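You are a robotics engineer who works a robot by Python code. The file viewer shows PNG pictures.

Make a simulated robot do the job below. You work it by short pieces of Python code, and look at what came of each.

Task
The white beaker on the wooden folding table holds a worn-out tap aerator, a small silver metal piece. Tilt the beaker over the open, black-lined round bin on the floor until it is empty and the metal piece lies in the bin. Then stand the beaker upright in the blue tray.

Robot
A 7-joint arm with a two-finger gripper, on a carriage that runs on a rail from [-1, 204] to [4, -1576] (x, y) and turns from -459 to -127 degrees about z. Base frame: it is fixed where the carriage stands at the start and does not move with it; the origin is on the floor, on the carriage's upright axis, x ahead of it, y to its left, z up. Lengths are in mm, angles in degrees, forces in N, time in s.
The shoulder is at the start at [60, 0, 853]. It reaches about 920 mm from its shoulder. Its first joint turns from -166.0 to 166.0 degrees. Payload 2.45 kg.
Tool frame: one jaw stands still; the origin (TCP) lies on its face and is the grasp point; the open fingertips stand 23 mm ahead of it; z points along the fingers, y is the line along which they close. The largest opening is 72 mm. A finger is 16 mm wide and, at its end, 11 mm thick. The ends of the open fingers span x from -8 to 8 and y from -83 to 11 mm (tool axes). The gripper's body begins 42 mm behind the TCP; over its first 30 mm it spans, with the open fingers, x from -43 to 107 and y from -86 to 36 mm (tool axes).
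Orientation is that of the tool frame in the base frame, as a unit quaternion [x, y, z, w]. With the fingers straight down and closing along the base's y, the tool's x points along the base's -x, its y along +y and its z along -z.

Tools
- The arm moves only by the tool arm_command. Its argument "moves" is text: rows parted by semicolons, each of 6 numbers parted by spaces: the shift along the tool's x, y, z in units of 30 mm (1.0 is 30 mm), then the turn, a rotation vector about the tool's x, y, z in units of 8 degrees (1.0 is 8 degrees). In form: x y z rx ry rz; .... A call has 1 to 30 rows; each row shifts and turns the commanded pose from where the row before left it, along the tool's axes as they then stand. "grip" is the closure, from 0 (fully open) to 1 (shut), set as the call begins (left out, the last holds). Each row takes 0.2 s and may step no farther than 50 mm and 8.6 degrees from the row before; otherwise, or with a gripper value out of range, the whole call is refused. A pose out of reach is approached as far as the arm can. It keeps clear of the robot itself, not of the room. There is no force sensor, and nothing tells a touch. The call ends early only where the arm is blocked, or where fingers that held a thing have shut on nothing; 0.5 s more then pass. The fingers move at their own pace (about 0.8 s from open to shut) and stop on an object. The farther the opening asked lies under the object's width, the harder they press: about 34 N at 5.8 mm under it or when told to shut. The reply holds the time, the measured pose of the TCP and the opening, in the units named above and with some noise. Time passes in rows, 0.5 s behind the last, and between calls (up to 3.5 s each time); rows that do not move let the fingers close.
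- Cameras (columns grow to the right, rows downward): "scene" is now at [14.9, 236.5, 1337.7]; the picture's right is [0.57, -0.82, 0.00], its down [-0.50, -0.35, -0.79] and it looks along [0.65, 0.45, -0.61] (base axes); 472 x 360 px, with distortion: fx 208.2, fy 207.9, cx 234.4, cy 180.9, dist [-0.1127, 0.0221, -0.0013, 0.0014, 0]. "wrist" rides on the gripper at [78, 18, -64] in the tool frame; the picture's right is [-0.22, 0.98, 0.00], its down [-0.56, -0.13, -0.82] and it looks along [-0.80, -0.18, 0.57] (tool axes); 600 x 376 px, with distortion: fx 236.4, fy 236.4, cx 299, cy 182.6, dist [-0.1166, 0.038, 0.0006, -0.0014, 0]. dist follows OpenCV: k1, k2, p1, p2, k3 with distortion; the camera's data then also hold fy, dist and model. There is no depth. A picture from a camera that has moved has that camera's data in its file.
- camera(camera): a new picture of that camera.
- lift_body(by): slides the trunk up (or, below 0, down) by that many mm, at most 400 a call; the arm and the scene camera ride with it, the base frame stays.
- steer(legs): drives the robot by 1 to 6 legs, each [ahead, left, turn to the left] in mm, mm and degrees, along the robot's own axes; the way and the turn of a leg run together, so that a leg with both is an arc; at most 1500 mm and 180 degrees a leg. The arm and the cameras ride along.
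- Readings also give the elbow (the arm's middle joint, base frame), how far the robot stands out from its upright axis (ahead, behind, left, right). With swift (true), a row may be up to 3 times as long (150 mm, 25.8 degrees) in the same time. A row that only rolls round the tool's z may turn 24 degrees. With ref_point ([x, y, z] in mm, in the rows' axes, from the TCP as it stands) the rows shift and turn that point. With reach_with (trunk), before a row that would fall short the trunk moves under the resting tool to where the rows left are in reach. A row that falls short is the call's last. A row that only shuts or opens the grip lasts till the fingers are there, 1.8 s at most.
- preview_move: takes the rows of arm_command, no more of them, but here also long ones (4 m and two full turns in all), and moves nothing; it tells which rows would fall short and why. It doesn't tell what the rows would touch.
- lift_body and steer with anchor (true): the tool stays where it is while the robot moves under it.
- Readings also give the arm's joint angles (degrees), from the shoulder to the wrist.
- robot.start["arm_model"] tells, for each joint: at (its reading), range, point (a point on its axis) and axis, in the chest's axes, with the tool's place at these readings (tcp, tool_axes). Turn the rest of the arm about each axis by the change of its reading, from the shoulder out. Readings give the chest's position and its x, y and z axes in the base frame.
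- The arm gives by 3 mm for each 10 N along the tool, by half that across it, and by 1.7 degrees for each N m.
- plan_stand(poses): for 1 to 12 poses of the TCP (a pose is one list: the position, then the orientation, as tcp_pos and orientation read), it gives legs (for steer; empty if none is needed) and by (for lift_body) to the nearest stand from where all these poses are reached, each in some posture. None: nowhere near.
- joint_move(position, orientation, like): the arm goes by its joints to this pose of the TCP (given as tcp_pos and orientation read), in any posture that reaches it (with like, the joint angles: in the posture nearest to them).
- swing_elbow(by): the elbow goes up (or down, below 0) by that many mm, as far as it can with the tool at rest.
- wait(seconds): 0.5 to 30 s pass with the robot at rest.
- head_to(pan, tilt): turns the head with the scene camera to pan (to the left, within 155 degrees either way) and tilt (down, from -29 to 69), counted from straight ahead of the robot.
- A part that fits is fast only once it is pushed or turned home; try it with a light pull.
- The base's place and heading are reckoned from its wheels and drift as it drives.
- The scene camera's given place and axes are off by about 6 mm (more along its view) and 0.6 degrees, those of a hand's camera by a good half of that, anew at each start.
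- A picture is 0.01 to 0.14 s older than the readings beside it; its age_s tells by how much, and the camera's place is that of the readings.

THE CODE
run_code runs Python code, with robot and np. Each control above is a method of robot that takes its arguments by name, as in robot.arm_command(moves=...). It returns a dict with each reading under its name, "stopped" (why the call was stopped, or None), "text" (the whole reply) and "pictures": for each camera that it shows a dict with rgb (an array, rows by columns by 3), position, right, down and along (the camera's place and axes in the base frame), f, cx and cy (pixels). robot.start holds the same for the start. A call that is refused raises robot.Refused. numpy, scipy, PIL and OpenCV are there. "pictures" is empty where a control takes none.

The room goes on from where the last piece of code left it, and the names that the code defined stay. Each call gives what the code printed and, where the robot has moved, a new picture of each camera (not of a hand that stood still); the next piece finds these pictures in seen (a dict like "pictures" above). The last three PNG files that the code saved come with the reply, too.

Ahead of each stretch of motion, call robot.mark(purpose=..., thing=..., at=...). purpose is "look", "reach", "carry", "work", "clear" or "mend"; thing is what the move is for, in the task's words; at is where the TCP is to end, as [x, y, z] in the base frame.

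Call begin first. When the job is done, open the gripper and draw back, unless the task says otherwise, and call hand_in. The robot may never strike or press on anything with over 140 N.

Request:
begin()

```text
The code runs in /workdir/runs/start0.
t: 0.0
tcp_pos: [37.0, 486.5, 1201.7]
orientation: [0.0, 1.0, 0.001, 0.0]
width: 72.0
joint angles: [-92.7, 27.0, 0.0, 34.9, -74.2, 163.9, 18.5]
elbow: [49.1, 219.3, 1196.9]
trunk travel left (down, up): [-336.0, 254.0]
robot x, y, heading: [-1.6, -3.4, -0.0]
stands out: [218.0, 228.0, 545.0, 1786.0]
chest position: [0.2, 0.3, 852.0]
chest axes: [[1.0, 0.0, 0.0], [0.0, 1.0, 0.0], [0.0, 0.0, 1.0]]
head pan, tilt: [34.7, 37.7]
at 0 s; pictures: scene, wrist
```

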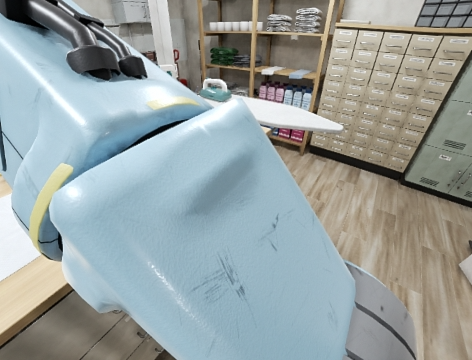

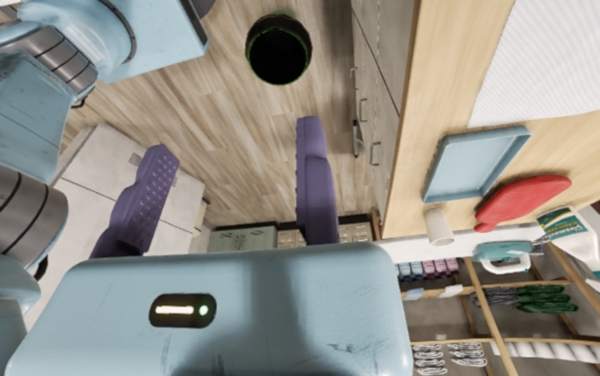

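```python
import pprint
s=robot.start
for k,v in s.items():
    if k!='pictures': print(k, pprint.pformat(v))
for c,p in s['pictures'].items():
    print(c,{k:v for k,v in p.items() if k!='rgb'})
from PIL import Image
im=Image.fromarray(s['pictures']['wrist']['rgb']); im.resize((1800,1128),Image.LANCZOS).save('w0.png')
```

```text
stopped None
text ('t: 0.0\n'
 'tcp_pos: [37.0, 486.5, 1201.7]\n'
 'orientation: [0.0, 1.0, 0.001, 0.0]\n'
 'width: 72.0\n'
 'joint angles: [-92.7, 27.0, 0.0, 34.9, -74.2, 163.9, 18.5]\n'
 'elbow: [49.1, 219.3, 1196.9]\n'
 'trunk travel left (down, up): [-336.0, 254.0]\n'
 'robot x, y, heading: [-1.6, -3.4, -0.0]\n'
 'stands out: [218.0, 228.0, 545.0, 1786.0]\n'
 'chest position: [0.2, 0.3, 852.0]\n'
 'chest axes: [[1.0, 0.0, 0.0], [0.0, 1.0, 0.0], [0.0, 0.0, 1.0]]\n'
 'head pan, tilt: [34.7, 37.7]')
t 0.0
tcp_pos [37.0, 486.5, 1201.7]
orientation [0.0, 1.0, 0.001, 0.0]
width 72.0
joint angles [-92.7, 27.0, 0.0, 34.9, -74.2, 163.9, 18.5]
elbow [49.1, 219.3, 1196.9]
trunk travel left (down, up) [-336.0, 254.0]
robot x, y, heading [-1.6, -3.4, -0.0]
stands out [218.0, 228.0, 545.0, 1786.0]
chest position [0.2, 0.3, 852.0]
chest axes [[1.0, 0.0, 0.0], [0.0, 1.0, 0.0], [0.0, 0.0, 1.0]]
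head pan, tilt [34.7, 37.7]
arm_model {'at': [-92.7, 26.97, 0.0, 34.87, -74.18, 163.86, 18.53],
 'axis': [[0.0, 0.0, -1.0],
          [-0.9989, -0.0472, 0.0],
          [-0.0214, 0.4531, 0.8912],
          [-0.9989, -0.0472, 0.0],
          [-0.0416, 0.8807, 0.4719],
          [-0.2752, 0.8221, -0.4985],
          [-0.0001, 0.002, -1.0]],
 'point': [[60.0, 0.0, -168.4],
           [60.0, 0.0, 0.0],
           [57.4, 55.2, 108.5],
           [49.7, 218.0, 344.4],
           [46.2, 291.3, 427.1],
           [37.1, 485.4, 531.1],
           [37.1, 485.5, 461.1]],
 'range': [[-164.0, 164.0],
           [-84.0, 118.0],
           [-147.0, 147.0],
           [2.0, 147.0],
           [-164.0, 164.0],
           [-164.0, 164.0],
           [-172.0, 172.0]],
 'slides': [False, False, False, False, False, False, False],
 'tcp': [37.1, 485.7, 349.5],
 'tool_axes': [[-1.0, 0.0, 0.0001], [0.0, 1.0, 0.002], [-0.0001, 0.002, -1.0]]}
scene {'position': array([  14.9,  236.5, 1337.7]), 'right': array([ 0.5699, -0.8217,  0.    ]), 'down': array([-0.503 , -0.3489, -0.7907]), 'along': array([ 0.6497,  0.4507, -0.6122]), 'f': 208.2, 'cx': 234.4, 'cy': 180.9, 'fy': 207.9, 'dist': array([-0.1127,  0.0221, -0.0013,  0.0014,  0.    ]), 'model': 'radial', 'age_s': 0.045}
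wrist {'position': array([ -42.1,  503.2, 1263.6]), 'right': array([0.2165, 0.9762, 0.0014]), 'down': array([ 0.5594, -0.1253,  0.8194]), 'along': array([ 0.8001, -0.1766, -0.5733]), 'f': 236.4, 'cx': 299.0, 'cy': 182.6, 'fy': 236.4, 'dist': array([-0.1166,  0.038 ,  0.0006, -0.0014,  0.    ]), 'model': 'radial', 'age_s': 0.042}
at 0 s; pictures: w0.png
```

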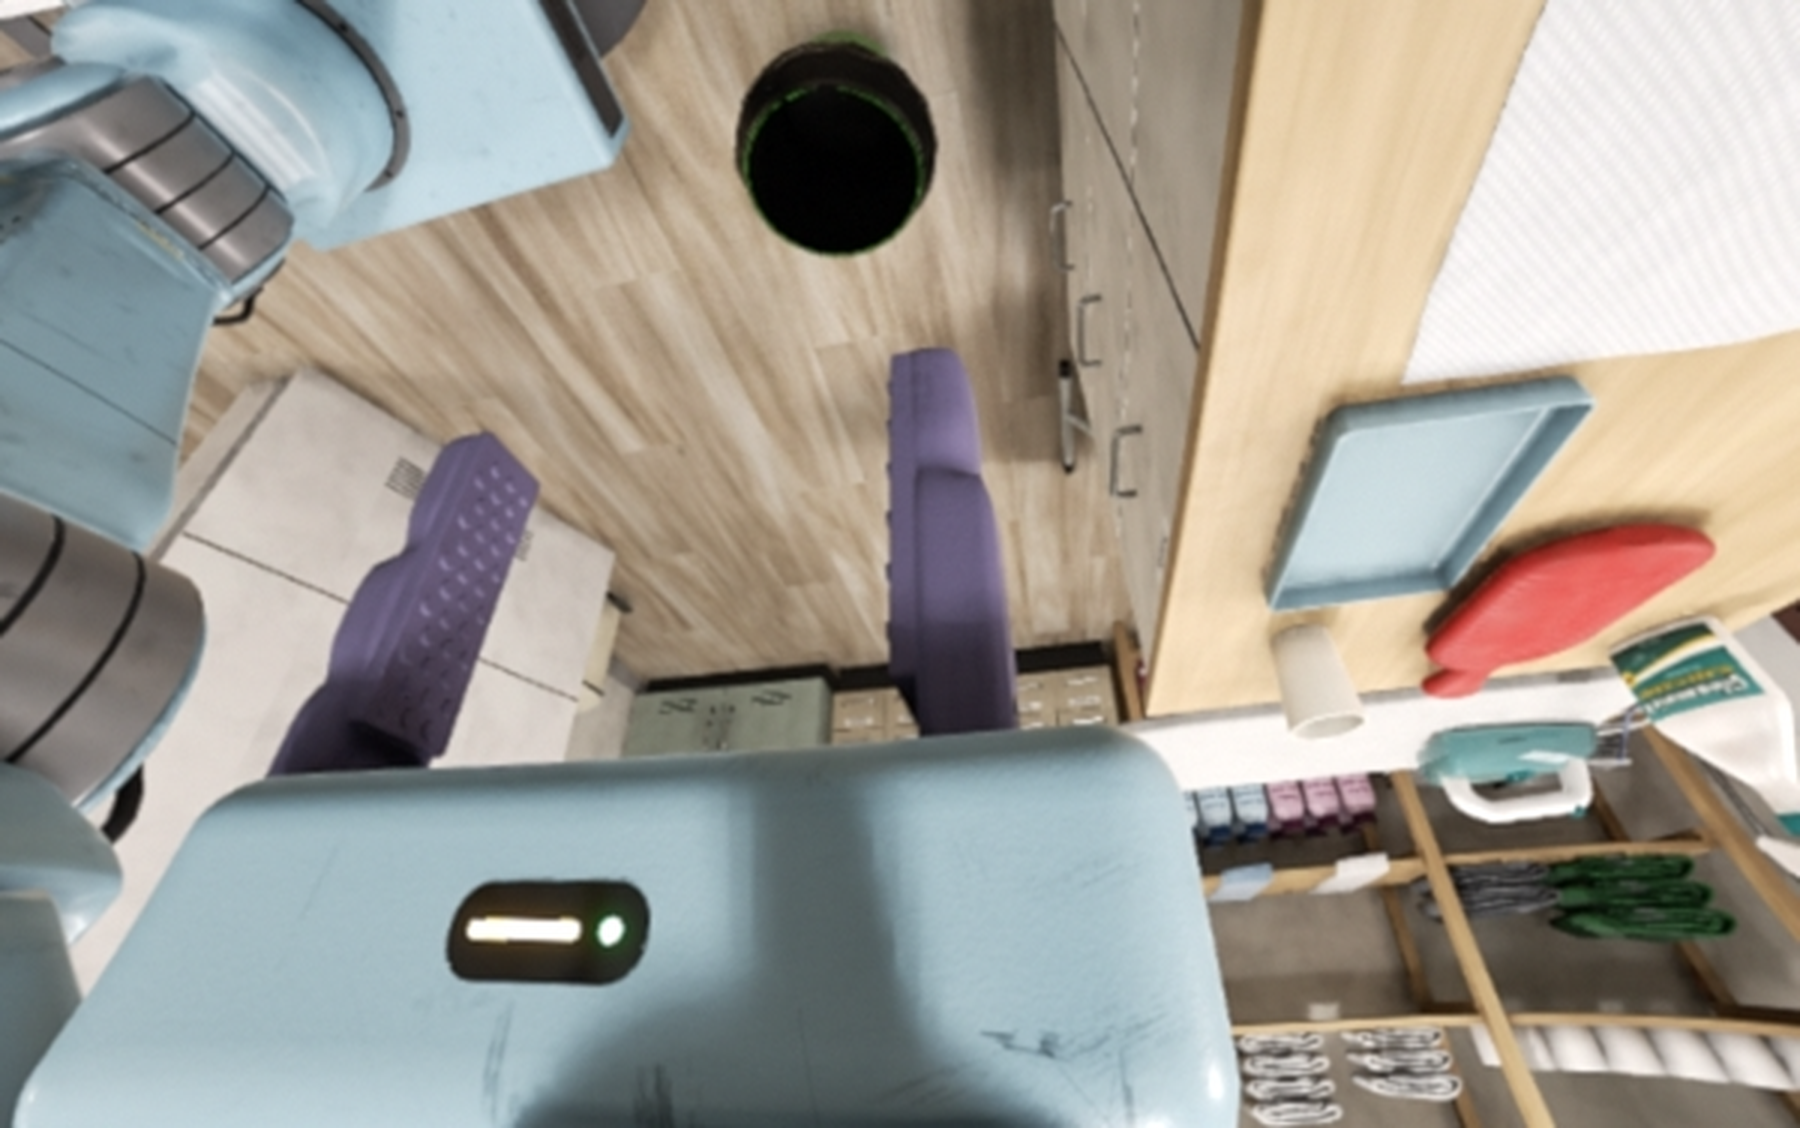

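```python
import cv2
from scipy.spatial.transform import Rotation as Rot
np.set_printoptions(precision=3,suppress=True,linewidth=150)
def K(p): return np.array([[p['f'],0,p['cx']],[0,p.get('fy',p['f']),p['cy']],[0,0,1.]])
def Rc(p): return np.array([p['right'],p['down'],p['along']]).T
def ray(p,u,v):
    n=cv2.undistortPointsIter(np.array([[[u,v]]],float),K(p),np.array(p['dist'],float),None,None,(3,100,1e-9))[0,0]
    d=Rc(p)@np.array([n[0],n[1],1]); return d/np.linalg.norm(d)
def atz(p,u,v,z):
    d=ray(p,u,v); o=np.array(p['position']); return o+d*(z-o[2])/d[2]
def proj(p,X):
    X=np.atleast_2d(np.array(X,float)); c=(X-np.array(p['position']))@Rc(p)
    return cv2.projectPoints(c,np.zeros(3),np.zeros(3),K(p),np.array(p['dist'],float))[0][:,0]
def tri(obs):
    A=np.zeros((3,3));b=np.zeros(3)
    for p,u,v in obs:
        d=ray(p,u,v);M=np.eye(3)-np.outer(d,d);A+=M;b+=M@np.array(p['position'])
    X=np.linalg.solve(A,b)
    return X,[proj(p,X)[0]-[u,v] for p,u,v in obs]
def save(p,name,box=None,s=3):
    im=Image.fromarray(p['rgb'])
    if box: im=im.crop(box)
    im.resize((im.width*s,im.height*s),Image.BICUBIC).save(name)
w0=s['pictures']['wrist']
for z in (750,850,900):
    print(z,'beaker base',atz(w0,433,212,z),'edge',atz(w0,383,238,z),atz(w0,420,0,z),'tray',[atz(w0,*q,z+20) for q in [(445,136),(528,126),(484,197),(423,203)]])
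print('bin',atz(w0,278,56,300),atz(w0,278,25,0))
robot.mark(purpose='look',thing='white beaker and blue tray',at=s['tcp_pos'])
r=robot.head_to(pan=75,tilt=35)
print(r['text'])
for c,p in r['pictures'].items(): print(c,{k:v for k,v in p.items() if k!='rgb'})
```

```text
750 beaker base [1058.79   925.361  750.   ] edge [1338.775  705.211  750.   ] [140.987 696.33  750.   ] tray [array([506.291, 824.627, 770.   ]), array([ 511.345, 1064.507,  770.   ]), array([ 925.848, 1106.121,  770.   ]), array([913.858, 841.441, 770.   ])]
850 beaker base [844.442 843.164 850.   ] edge [1069.913  665.879  850.   ] [105.339 658.727 850.   ] tray [array([395.191, 759.508, 870.   ]), array([399.221, 950.79 , 870.   ]), array([729.748, 983.973, 870.   ]), array([720.188, 772.916, 870.   ])]
900 beaker base [737.268 802.066 900.   ] edge [935.482 646.213 900.   ] [ 87.515 639.925 900.   ] tray [array([339.641, 726.949, 920.   ]), array([343.159, 893.932, 920.   ]), array([631.698, 922.9  , 920.   ]), array([623.352, 738.653, 920.   ])]
bin [398.88  319.006 300.   ] [384.295 306.03    0.   ]
t: 1.5
tcp_pos: [36.9, 486.5, 1201.7]
orientation: [0.0, 1.0, 0.001, 0.0]
width: 72.0
joint angles: [-92.7, 27.0, 0.0, 34.9, -74.2, 163.9, 18.5]
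elbow: [49.1, 219.3, 1196.9]
trunk travel left (down, up): [-336.0, 254.0]
robot x, y, heading: [-1.6, -3.4, -0.0]
stands out: [218.0, 228.0, 545.0, 1786.0]
chest position: [0.2, 0.3, 852.0]
chest axes: [[1.0, 0.0, 0.0], [0.0, 1.0, 0.0], [0.0, 0.0, 1.0]]
head pan, tilt: [75.1, 35.0]
at 1 s; pictures: scene, wrist
```

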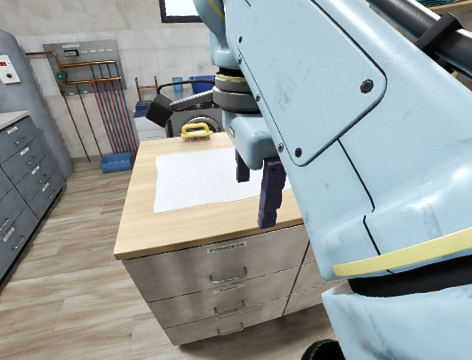

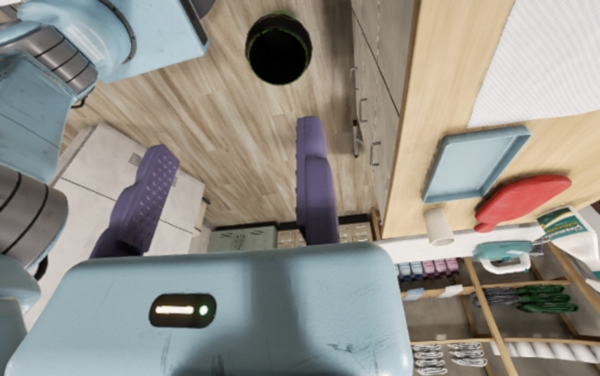

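```python
for c,p in seen.items(): print(c,{k:v for k,v in p.items() if k!='rgb'})
s1=seen['scene']; w1=seen['wrist']
save(s1,'s1.png',s=3)
for z in (800,850,880,900,920):
    print(z,atz(s1,114,253,z),atz(s1,301,217,z),'|',atz(w1,383,238,z),atz(w1,420,0,z))
```

```text
scene {'position': array([ -36. ,  274.3, 1342.2]), 'right': array([ 0.966, -0.258,  0.   ]), 'down': array([-0.148, -0.554, -0.819]), 'along': array([ 0.211,  0.792, -0.573]), 'f': 208.2, 'cx': 234.4, 'cy': 180.9, 'fy': 207.9, 'dist': array([-0.113,  0.022, -0.001,  0.001,  0.   ]), 'model': 'radial', 'age_s': 0.045}
wrist {'position': array([ -42.1,  503.2, 1263.6]), 'right': array([0.216, 0.976, 0.001]), 'down': array([ 0.559, -0.125,  0.819]), 'along': array([ 0.8  , -0.177, -0.573]), 'f': 236.4, 'cx': 299.0, 'cy': 182.6, 'fy': 236.4, 'dist': array([-0.117,  0.038,  0.001, -0.001,  0.   ]), 'model': 'radial', 'age_s': 0.042}
800 [-305.477  736.934  800.   ] [340.734 735.227 800.   ] | [1204.344  685.545  800.   ] [123.163 677.528 800.   ]
850 [-280.627  694.271  850.   ] [305.992 692.722 850.   ] | [1069.913  665.879  850.   ] [105.339 658.727 850.   ]
880 [-265.717  668.674  880.   ] [285.148 667.218 880.   ] | [989.255 654.079 880.   ] [ 94.645 647.446 880.   ]
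900 [-255.777  651.609  900.   ] [271.251 650.216 900.   ] | [935.482 646.213 900.   ] [ 87.515 639.925 900.   ]
920 [-245.836  634.544  920.   ] [257.355 633.214 920.   ] | [881.71  638.346 920.   ] [ 80.386 632.404 920.   ]
at 1 s; pictures: s1.png
```

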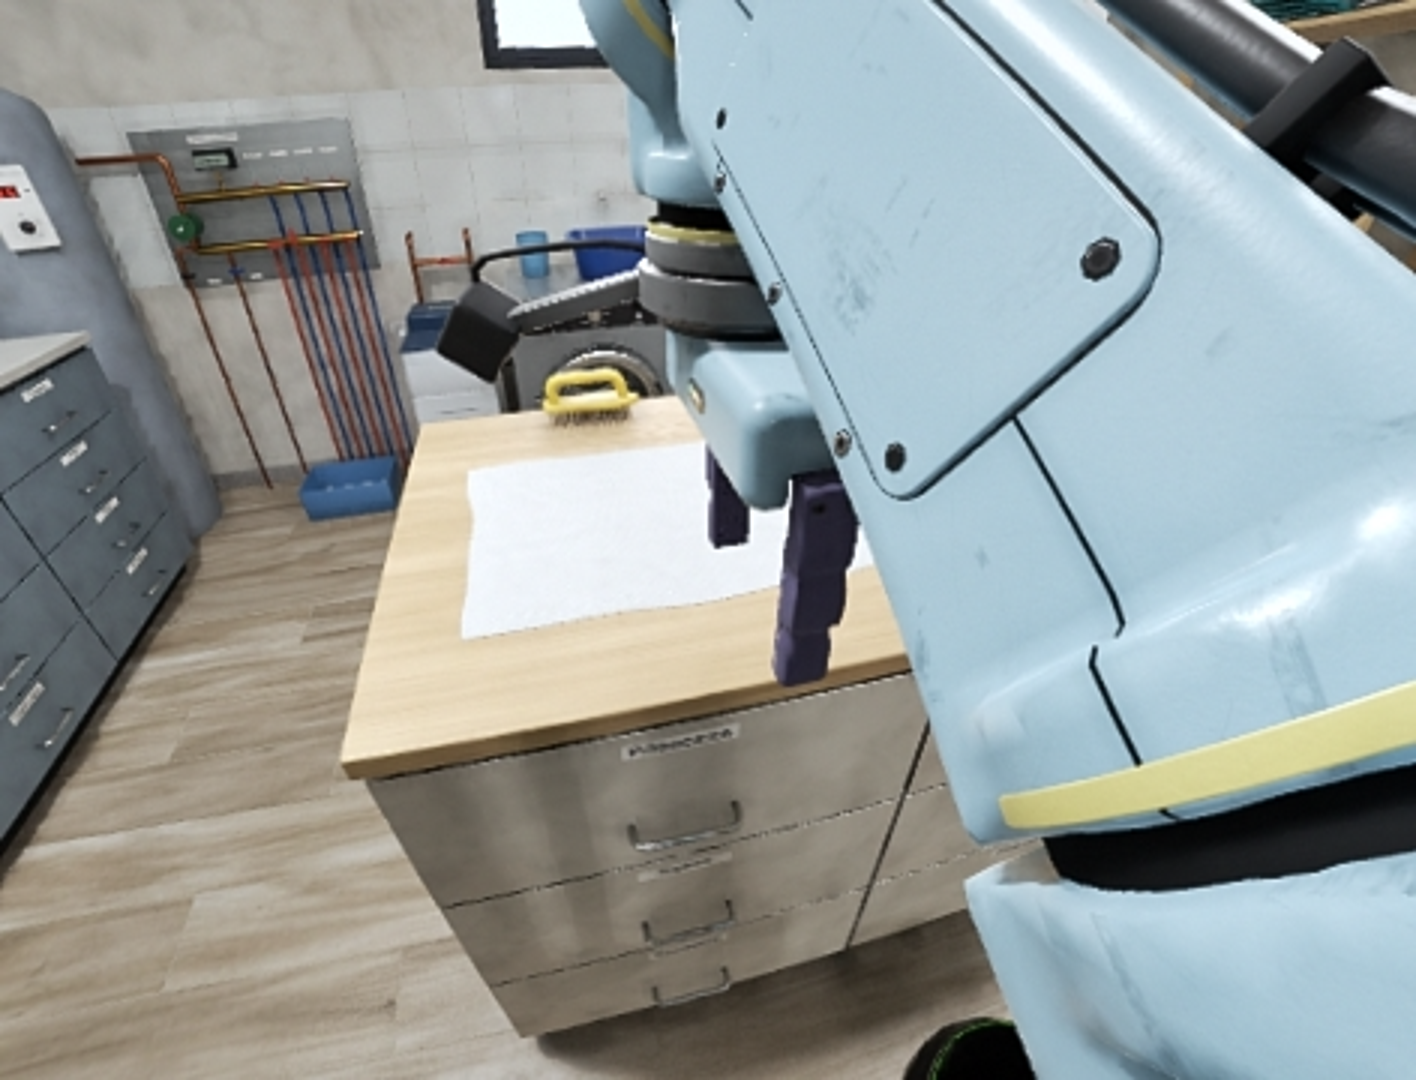

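```python
am=s['arm_model']; q0=np.array(am['at']); AX=np.array(am['axis']); AX/=np.linalg.norm(AX,axis=1)[:,None]; PT=np.array(am['point']); RG=np.array(am['range'])
T0=np.array(am['tcp']); R0=np.array(am['tool_axes']).T
def fk(q,chest=np.array([0,0,852.]),head=0):
    R=np.eye(3);t=np.zeros(3);pts=[]
    for i in range(7):
        pts.append(R@PT[i]+t)
        Ri=Rot.from_rotvec(AX[i]*np.radians(q[i]-q0[i])).as_matrix()
        t=t+R@(PT[i]-Ri@PT[i]);R=R@Ri
    H=Rot.from_euler('z',head,degrees=True).as_matrix()
    return H@(R@T0+t)+chest,H@R@R0,np.array(pts)@H.T+chest
def ori(h,p,roll=0):
    h,p=np.radians([h,p])
    z=np.array([np.cos(h)*np.cos(p),np.sin(h)*np.cos(p),-np.sin(p)]);x=np.array([np.cos(h)*np.sin(p),np.sin(h)*np.sin(p),np.cos(p)])
    return np.array([x,np.cross(z,x),z]).T@Rot.from_euler('z',roll,degrees=True).as_matrix()
def quat(R): return Rot.from_matrix(R).as_quat().tolist()
from scipy.optimize import least_squares
def ik(P,R,qi,chest,head=0,w3=0.02):
    def f(q):
        p,r,_=fk(q,chest,head)
        return np.r_[p-P,300*Rot.from_matrix(r@R.T).as_rotvec(),0.003*(q-qi),w3*q[2]]
    r=least_squares(f,np.clip(qi,RG[:,0]+.01,RG[:,1]-.01),bounds=(RG[:,0],RG[:,1]))
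    return r.x,np.linalg.norm(r.fun[:6])
save(w1,'w1c.png',(400,110,560,260),8)
B=np.array([695,786,980.])
for p in (10,20,30,45):
    R=ori(42,p);P=B+R[:,1]*28
    print(p,robot.plan_stand(poses=[list(P)+quat(R)]))
print(atz(w1,208,45,680),atz(w1,208,45,600),atz(w1,210,8,100))
```

```text
10 {'stopped': None, 'text': 'legs: [[-0.5, 201.6, 0.0]]\nby: 100.0', 'legs': [[-0.5, 201.6, 0.0]], 'by': 100.0, 'pictures': {}}
20 {'stopped': None, 'text': 'legs: [[-0.5, 201.6, 0.0]]\nby: 200.0', 'legs': [[-0.5, 201.6, 0.0]], 'by': 200.0, 'pictures': {}}
30 {'stopped': None, 'text': 'legs: [[-0.5, 201.6, 0.0], [0.0, 0.0, 30.0]]\nby: 200.0', 'legs': [[-0.5, 201.6, 0.0], [0.0, 0.0, 30.0]], 'by': 200.0, 'pictures': {}}
45 {'stopped': None, 'text': 'legs: None\nby: None', 'legs': None, 'by': None, 'pictures': {}}
[157.792 234.928 680.   ] [185.193 198.154 600.   ] [213.787  55.849 100.   ]
at 1 s; pictures: scene, wrist, w1c.png
```

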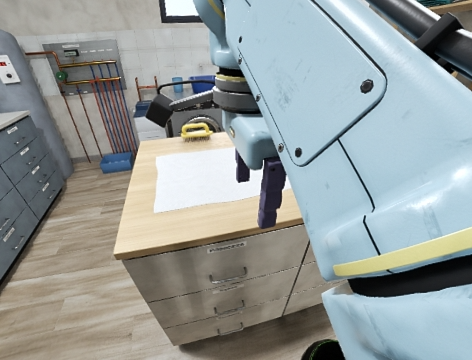

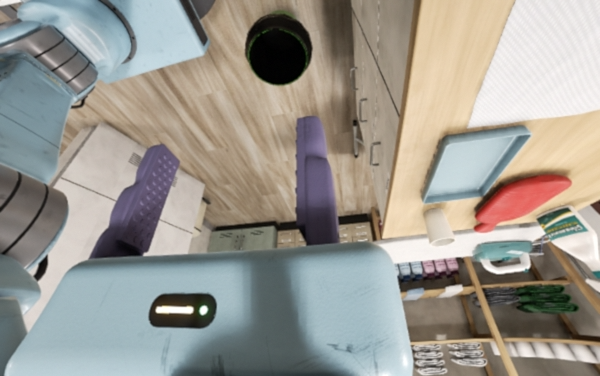

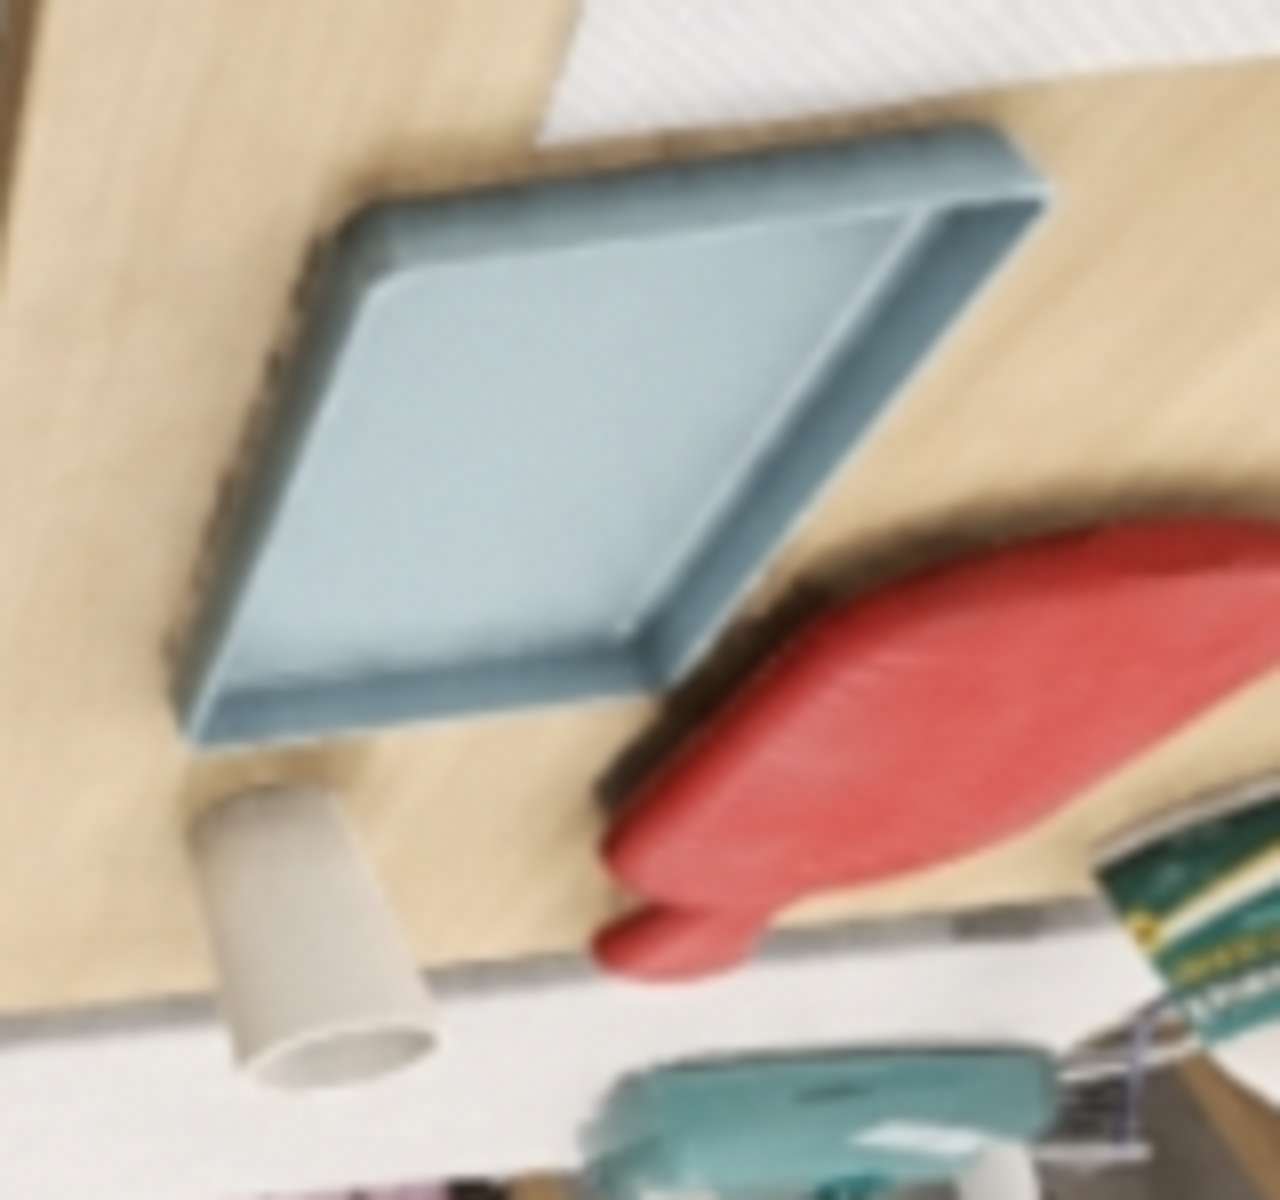

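```python
robot.mark(purpose='reach',thing='white beaker',at=[715,765,990])
r=robot.steer(legs=[[-0.5,201.6,0]])
print(r['text'])
w2=robot.camera(camera='wrist')['pictures']['wrist']
print({k:v for k,v in w2.items() if k!='rgb'})
save(w2,'w2.png',s=3)
```

```text
t: 3.3
tcp_pos: [37.0, 687.1, 1202.7]
orientation: [-0.001, 1.0, 0.001, 0.0]
width: 72.0
joint angles: [-92.7, 27.0, 0.0, 34.9, -74.2, 163.9, 18.5]
elbow: [49.0, 416.5, 1196.9]
trunk travel left (down, up): [-336.0, 254.0]
robot x, y, heading: [-0.1, 203.8, 0.0]
stands out: [218.0, 228.0, 545.0, 1987.0]
chest position: [0.2, 201.5, 852.5]
chest axes: [[1.0, 0.0015, 0.0], [-0.0015, 1.0, 0.0], [0.0, 0.0, 1.0]]
head pan, tilt: [75.1, 35.0]
{'position': array([ -42.2,  704.8, 1264.1]), 'right': array([0.214, 0.977, 0.001]), 'down': array([ 0.56 , -0.124,  0.819]), 'along': array([ 0.8  , -0.175, -0.574]), 'f': 236.4, 'cx': 299.0, 'cy': 182.6, 'fy': 236.4, 'dist': array([-0.117,  0.038,  0.001, -0.001,  0.   ]), 'model': 'radial', 'age_s': 0.028}
at 3 s; pictures: scene, wrist, w2.png
```

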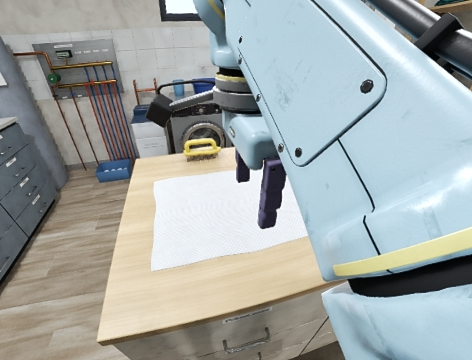

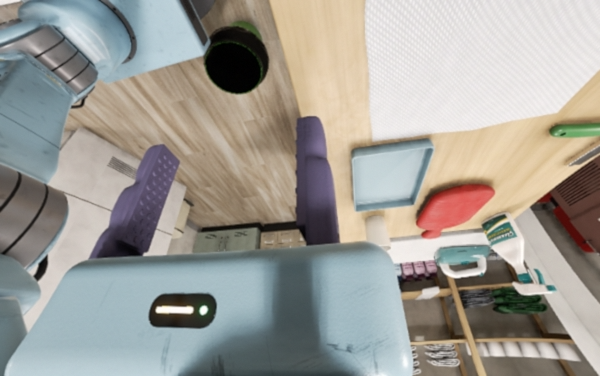

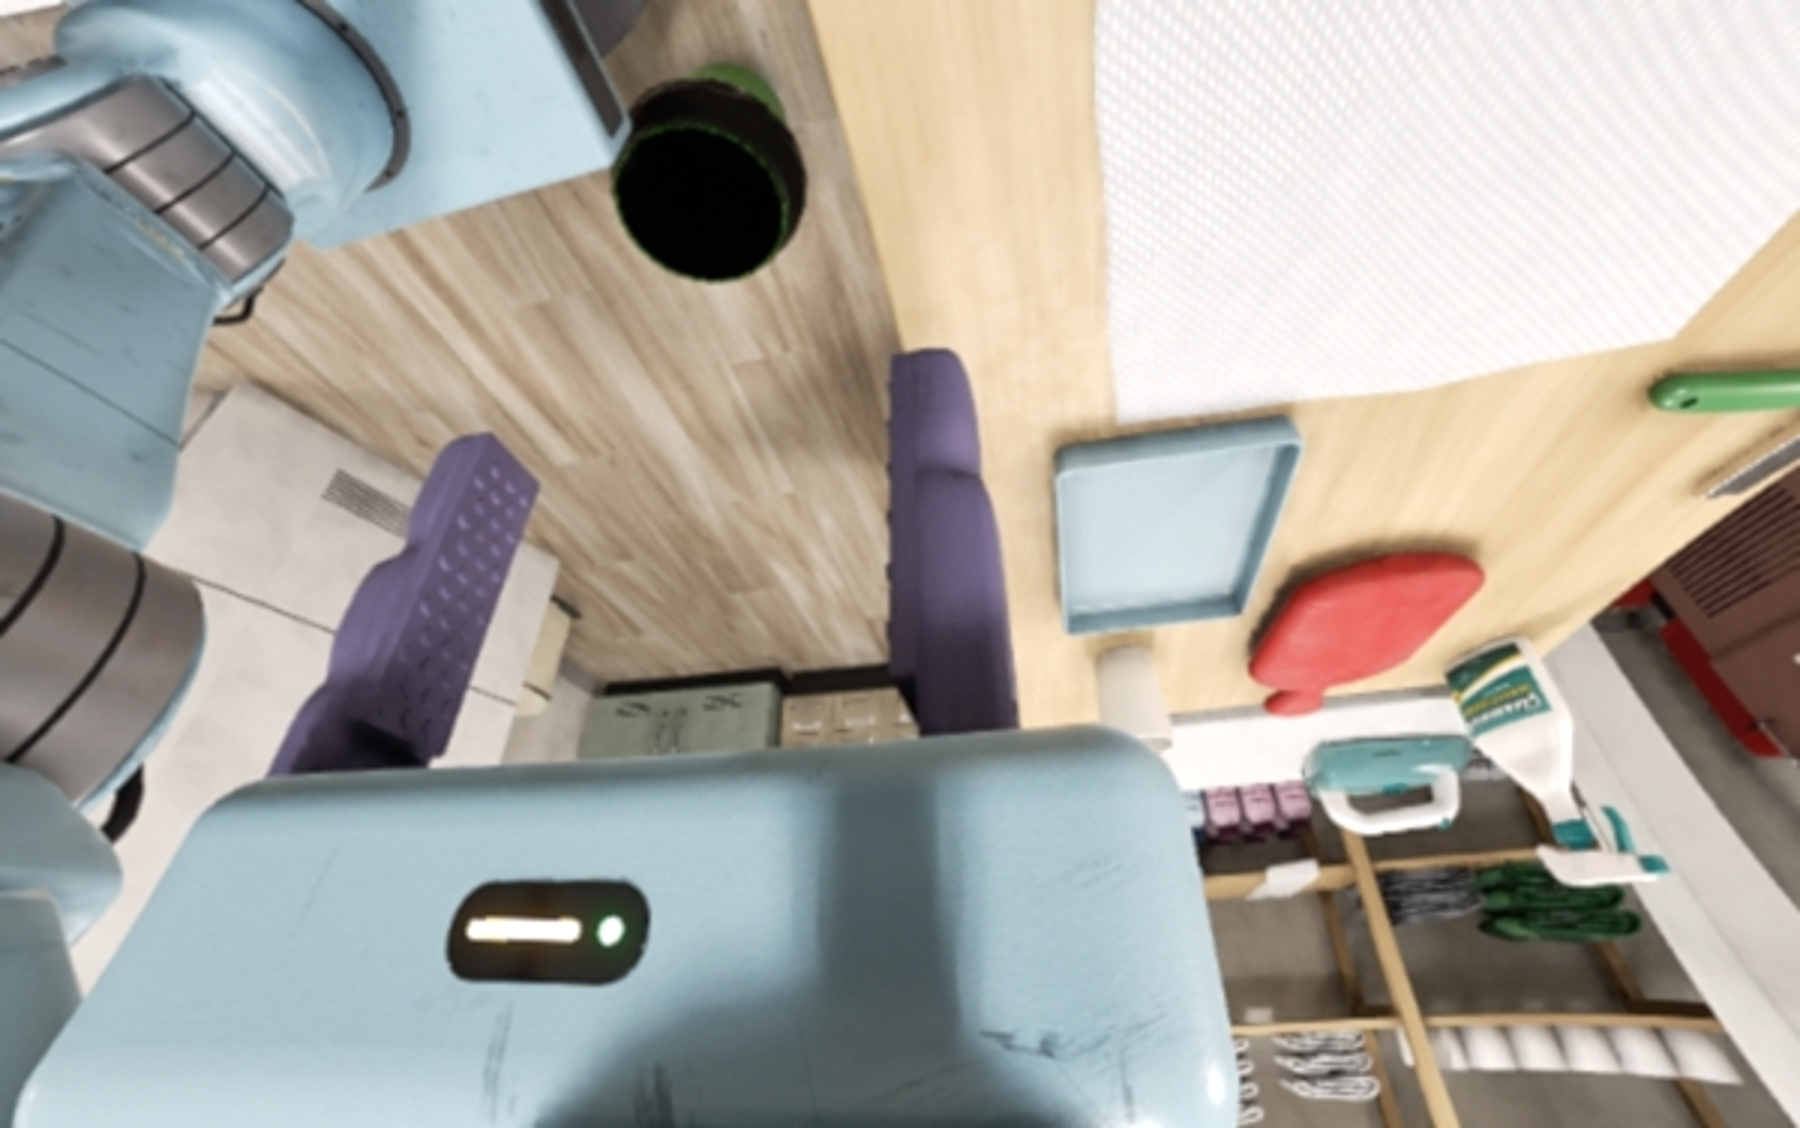

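```python
s2=seen['scene']
save(w2,'w2c.png',(340,120,500,270),8)
a=Image.fromarray(w1['rgb']).crop((235,5,325,95)).resize((720,720),Image.BICUBIC)
b=Image.fromarray(w2['rgb']).crop((190,10,280,100)).resize((720,720),Image.BICUBIC)
c=np.hstack([np.array(a),np.array(b)]); Image.fromarray((255*(c/255.)**0.55).astype('uint8')).save('bin.png')
```

```text
at 3 s; pictures: w2c.png, bin.png
```

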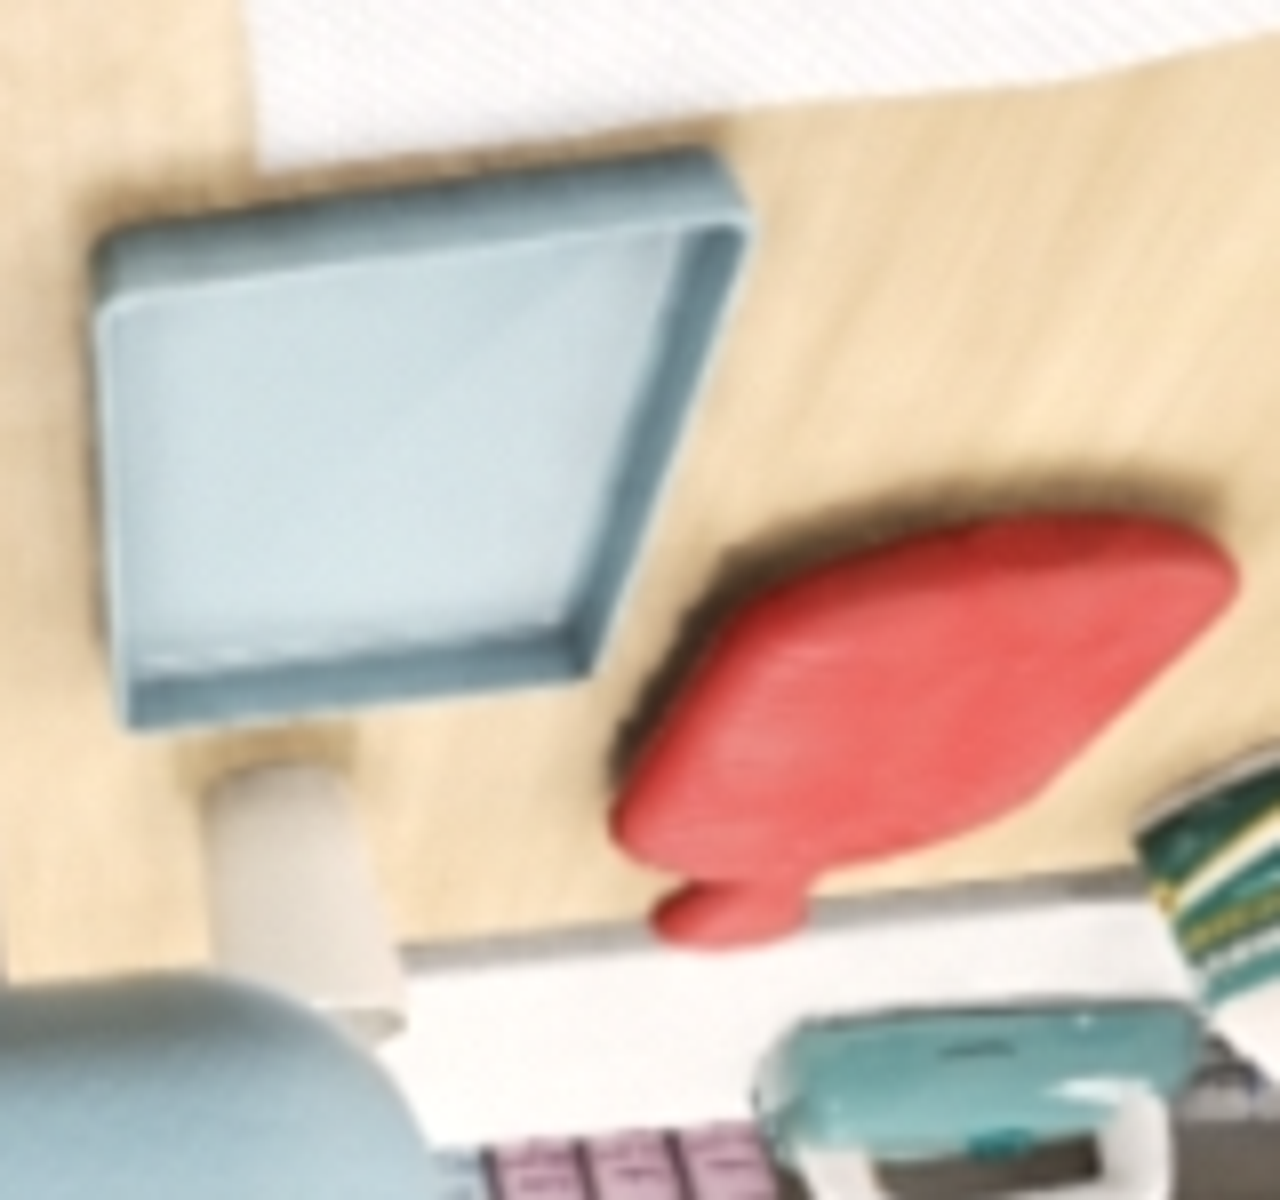

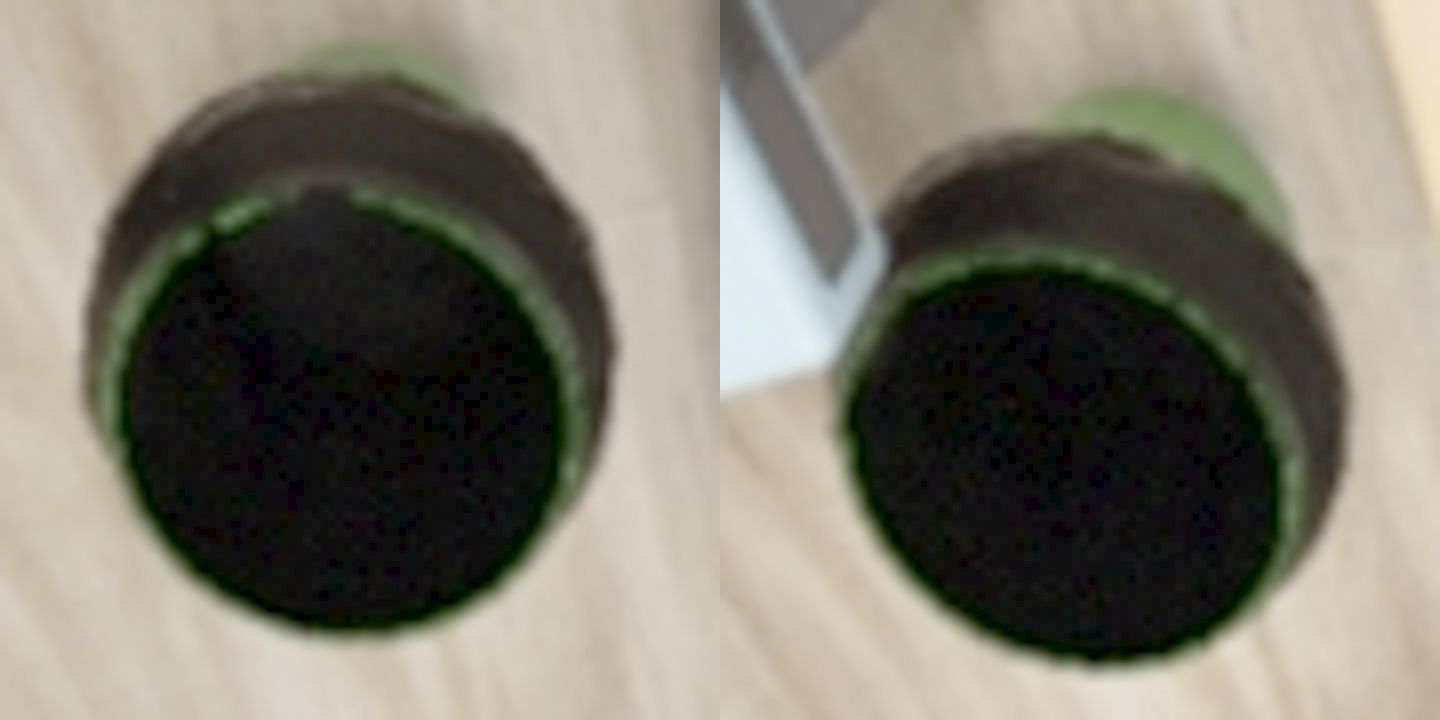

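```python
def px(o,s_,x,y): return (o[0]+(x+.5)/s_-.5,o[1]+(y+.5)/s_-.5)
A=lambda x,y:(w1,)+px((400,110),8,x,y)
Bq=lambda x,y:(w2,)+px((340,120),8,x,y)
for n,a,b in [('cloth',(538,148),(260,172)),('tray nn',(372,287),(108,308)),('tray nl',(1047,193),(745,218)),('tray fl',(668,690),(592,682)),('tray fn',(192,748),(128,733)),('tray nl bottom',(985,125),(710,150)),('beaker base',(265,812),(278,788)),('rim right',(438,1038),(407,1020)),('hw tip',(592,947),(651,918))]:
    print(n,*tri([A(*a),Bq(*b)]))
def fitcirc(obs,x0,fixz=None):
    def f(x):
        z=x[2] if fixz is None else fixz
        return [np.linalg.norm(atz(p,u,v,z)[:2]-x[:2])-x[3] for p,u,v in obs]
    r=least_squares(f,x0);return r.x,r.fun
binobs=[(w1,)+px((235,5),8,*q) for q in [(110,400),(140,300),(230,215),(380,203),(480,250),(550,335),(573,430),(540,535),(460,610),(350,637),(240,610),(150,525)]]+[(w2,)+px((190,10),8,q[0]-720,q[1]) for q in [(843,400),(880,312),(950,268),(1040,257),(1150,285),(1240,360),(1292,470),(1275,570),(1200,645),(1100,668),(980,630),(880,525)]]
print(fitcirc(binobs,[400,320,300,100]))
rimobs=[A(*q) for q in [(240,1070),(280,1040),(340,1024),(400,1022),(437,1040),(400,1068),(340,1087),(280,1088)]]
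for z in (1000,1010,1020,1030): print(z,fitcirc(rimobs,[700,780,z,35],z))
baseobs=[A(*q) for q in [(198,825),(225,800),(265,789),(305,785),(332,795)]]+[Bq(*q) for q in [(208,795),(240,773),(280,764),(320,764),(346,778)]]
print(fitcirc(baseobs,[700,780,920,30]))
```

```text
cloth [347.836 783.146 898.323] [array([-0.027, -0.05 ]), array([0.018, 0.039])]
tray nn [371.479 737.965 919.031] [array([-0.015,  0.038]), array([ 0.005, -0.045])]
tray nl [365.684 909.563 922.124] [array([-0.039, -0.007]), array([ 0.024, -0.002])]
tray fl [612.851 909.993 926.387] [array([0.031, 0.271]), array([-0.023, -0.27 ])]
tray fn [616.338 737.638 924.561] [array([0.007, 0.132]), array([-0.005, -0.13 ])]
tray nl bottom [366.245 908.867 895.378] [array([-0.031,  0.109]), array([ 0.012, -0.115])]
beaker base [747.81  806.048 892.053] [array([0.01 , 0.148]), array([-0.005, -0.146])]
rim right [ 736.544  838.392 1005.232] [array([0.094, 0.481]), array([-0.062, -0.471])]
hw tip [892.805 992.268 915.571] [array([0.021, 0.18 ]), array([-0.012, -0.177])]
(array([423.385, 306.903, 271.127, 122.18 ]), array([ 0.422, -0.78 ,  0.42 , -1.136, -0.692,  0.269,  1.156, -0.713, -0.469,  0.517,  1.181, -1.022,  2.45 ,  2.849,  0.441, -1.44 , -0.27 ,
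       -0.652,  1.108, -0.305, -0.244,  1.559, -0.878, -3.77 ]))
1000 (array([ 756.904,  805.604, 1089.284,   39.303]), array([-0.611,  1.941,  1.106, -2.201, -0.677,  0.663,  2.874, -3.095]))
1010 (array([ 726.593,  794.132, -445.513,   37.812]), array([-0.587,  1.868,  1.064, -2.118, -0.651,  0.638,  2.765, -2.978]))
1020 (array([ 696.281,  782.66 , 1024.242,   36.321]), array([-0.564,  1.794,  1.022, -2.034, -0.625,  0.612,  2.656, -2.86 ]))
1030 (array([ 665.97 ,  771.187, 1007.078,   34.83 ]), array([-0.541,  1.72 ,  0.98 , -1.951, -0.599,  0.587,  2.547, -2.743]))
(array([750.63 , 805.503, 893.599,  30.285]), array([-1.391,  2.185,  0.39 ,  0.808, -0.168,  0.716, -0.89 , -1.732, -0.407,  0.49 ]))
at 3 s; pictures: none, as the robot has not moved
```

```python
B=np.array([742,802,945.]); BIN=np.array([423,307,271.])
G=np.array([0,-33,10.])
for head in (0,39):
  ch=np.array([0,202,972.])
  for h in (42,50,58):
    R=ori(h,10);P=B-R@G
    sols=[]
    for q5 in (-120,-40,40,120):
      for q6 in (-30,30):
        for q7 in (-100,100):
          q,e=ik(P,R,np.array([-40+head,70,0,35,q5,q6,q7]),ch,head,w3=.3)
          if e<1 and not any(np.abs(q-x).max()<8 for x in sols): sols.append(q)
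    print(head,h,*[x.round(0) for x in sols])
  for h in (40,60,80):
    R=ori(h,12);P=np.array([423,307,410])-R@G
    sols=[]
    for q5 in (-120,-40,40,120):
      for q6 in (-90,90):
        for q7 in (-100,100):
          q,e=ik(P,R,np.array([head,110,0,70,q5,q6,q7]),ch,head,w3=.3)
          if e<1 and not any(np.abs(q-x).max()<8 for x in sols): sols.append(q)
    print(' bin',head,h,*[x.round(0) for x in sols])
print(atz(w1,105,82,680),atz(w1,105,82,620))
```

```text
0 42 [ -39.   74.   -0.   34.  -20.  -10. -156.] [-39.  74.   0.  34. 155.  10.  19.]
0 50 [ -37.   78.    0.   25.  -73.  -16. -102.] [-37.  78.   0.  25.  99.  16.  70.]
0 58
 bin 0 40 [  10.  116.    0.   89.  -10. -116. -160.] [ 10. 116.   0.  89.  93. 116. -58.]
 bin 0 60 [  14.  114.    0.   81.  -41.  -99. -164.] [ 14. 114.   0.  81.  78.  99. -45.]
 bin 0 80 [  13.  113.    0.   71.  -65.  -93. -156.] [ 13. 113.   0.  71.  60.  93. -32.]
39 42 [   4.   71.   -0.   42.  -22.  -17. -151.] [  4.  71.   0.  42. 149.  17.  20.]
39 50 [   6.   74.    0.   36.  -56.  -21. -117.] [  6.  74.   0.  36. 113.  21.  52.]
39 58 [  7.  81.   0.  20. -84. -30. -86.] [   7.   87.    0.    5. -100.  -32.  -67.] [ 7. 81.  0. 20. 81. 30. 79.]
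 bin 39 40 [  56.  115.    0.   87.  -20. -110. -163.] [ 56. 115.   0.  87.  89. 110. -54.]
 bin 39 60 [  59.  113.    0.   78.  -48.  -96. -162.] [ 59. 113.   0.  78.  73.  96. -40.]
 bin 39 80 [  57.  114.    0.   66.  -70.  -93. -152.] [ 57. 114.   0.  66.  54.  93. -28.]
[ 172.183 -100.126  680.   ] [ 194.213 -162.154  620.   ]
at 3 s; pictures: none, as the robot has not moved
```

```python
ch=np.array([0,202,952.])
h=45
dh=np.array([np.cos(np.radians(h)),np.sin(np.radians(h)),0])
Rp=ori(h,14);Pp=B-Rp@G-105*dh;Pp[2]=1020
qp,e=ik(Pp,Rp,np.array([-38,55,0,60,140,40,10]),ch,0,w3=.3);print(Pp,qp,e)
for t in np.linspace(0,1,11):
    q=q0+(qp-q0)*t;p,R,pts=fk(q,ch);print(round(t,1),p.round(),pts[5].round(),(p+R@[95,18,-64]).round())
Rg=ori(h,10);Pg=B-Rg@G
q=qp
for t in np.linspace(0,1,6):
    q,e=ik(Pp+(Pg-Pp)*t,ori(h,14-4*t),q,ch,0,.3);print(q.round(),round(e,2))
```

```text
[ 684.227  697.558 1020.   ] [-36.574  47.435  -0.     73.625 148.28   21.662  17.519] 6.701931261261768e-05
0.0 [  37.  688. 1302.] [  37.  687. 1483.] [ -58.  706. 1366.]
0.1 [  58.  714. 1267.] [  86.  717. 1446.] [ -27.  715. 1345.]
0.2 [  78.  744. 1237.] [ 140.  739. 1408.] [  10.  729. 1330.]
0.3 [ 101.  777. 1216.] [ 198.  751. 1367.] [  54.  746. 1318.]
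0.4 [ 134.  813. 1206.] [ 258.  753. 1325.] [ 107.  765. 1309.]
0.5 [ 188.  847. 1205.] [ 317.  745. 1282.] [ 172.  785. 1302.]
0.6 [ 269.  871. 1205.] [ 375.  728. 1238.] [ 253.  799. 1294.]
0.7 [ 376.  874. 1193.] [ 430.  701. 1194.] [ 351.  800. 1279.]
0.8 [ 495.  846. 1160.] [ 480.  665. 1150.] [ 463.  780. 1249.]
0.9 [ 605.  785. 1101.] [ 523.  622. 1107.] [ 574.  732. 1199.]
1.0 [ 684.  698. 1020.] [ 560.  573. 1064.] [ 669.  657. 1128.]
[-37.  47.  -0.  74. 148.  22.  18.] 0.0
[-37.  52.   0.  68. 148.  21.  18.] 0.0
[-37.  56.   0.  62. 148.  20.  19.] 0.0
[-37.  61.   0.  54. 146.  18.  23.] 0.0
[-38.  67.   0.  45. 141.  15.  29.] 0.0
[-38.  74.   0.  31. 123.  10.  50.] 0.0
at 3 s; pictures: none, as the robot has not moved
```

```python
robot.mark(purpose='reach',thing='white beaker',at=Pg.round().tolist())
r=robot.lift_body(by=100);print(r['stopped'],r['chest position'])
r=robot.joint_move(position=Pp.tolist(),orientation=quat(Rp),like=qp.tolist());print(r['text'])
r=robot.head_to(pan=25,tilt=45);last=r
```

```text
None [1.0, 202.2, 951.8]
t: 12.4
tcp_pos: [683.6, 698.6, 1019.7]
orientation: [0.728, 0.3, 0.568, -0.238]
width: 72.0
joint angles: [-37.8, 47.5, -2.3, 73.5, 146.6, 22.4, 20.5]
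elbow: [318.1, 400.1, 1198.1]
trunk travel left (down, up): [-436.0, 154.0]
robot x, y, heading: [-1.7, 199.4, 0.3]
stands out: [710.0, 228.0, 571.0, 1988.0]
chest position: [1.1, 202.2, 951.8]
chest axes: [[1.0, 0.0014, 0.0], [-0.0014, 1.0, 0.0], [0.0, 0.0, 1.0]]
head pan, tilt: [75.1, 35.0]
at 14 s; pictures: scene, wrist
```

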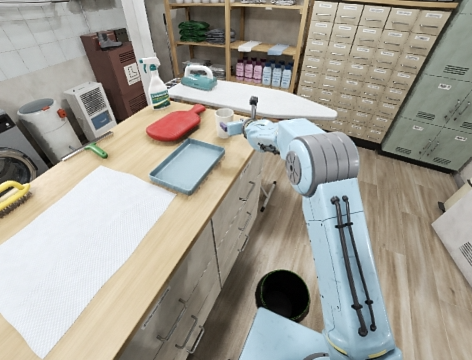

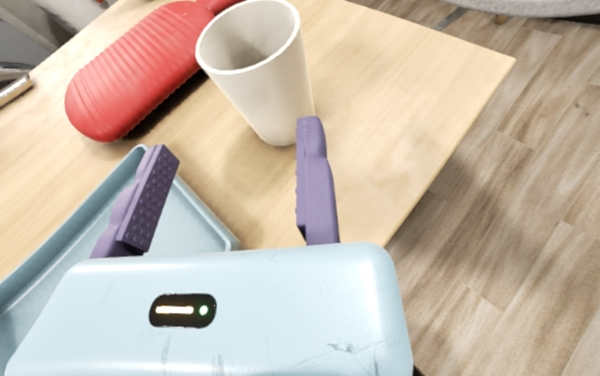

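```python
w3=seen['wrist'];s3=seen['scene']
save(w3,'w3c.png',(180,0,340,160),7)
save(s3,'s3c.png',(140,80,300,200),8)
print({k:v for k,v in w3.items() if k!='rgb'})
```

```text
{'position': array([ 666.1,  655. , 1109.9]), 'right': array([ 0.653, -0.726, -0.215]), 'down': array([-0.746, -0.568, -0.347]), 'along': array([ 0.13 ,  0.387, -0.913]), 'f': 236.4, 'cx': 299.0, 'cy': 182.6, 'fy': 236.4, 'dist': array([-0.117,  0.038,  0.001, -0.001,  0.   ]), 'model': 'radial', 'age_s': 0.048}
at 14 s; pictures: w3c.png, s3c.png
```

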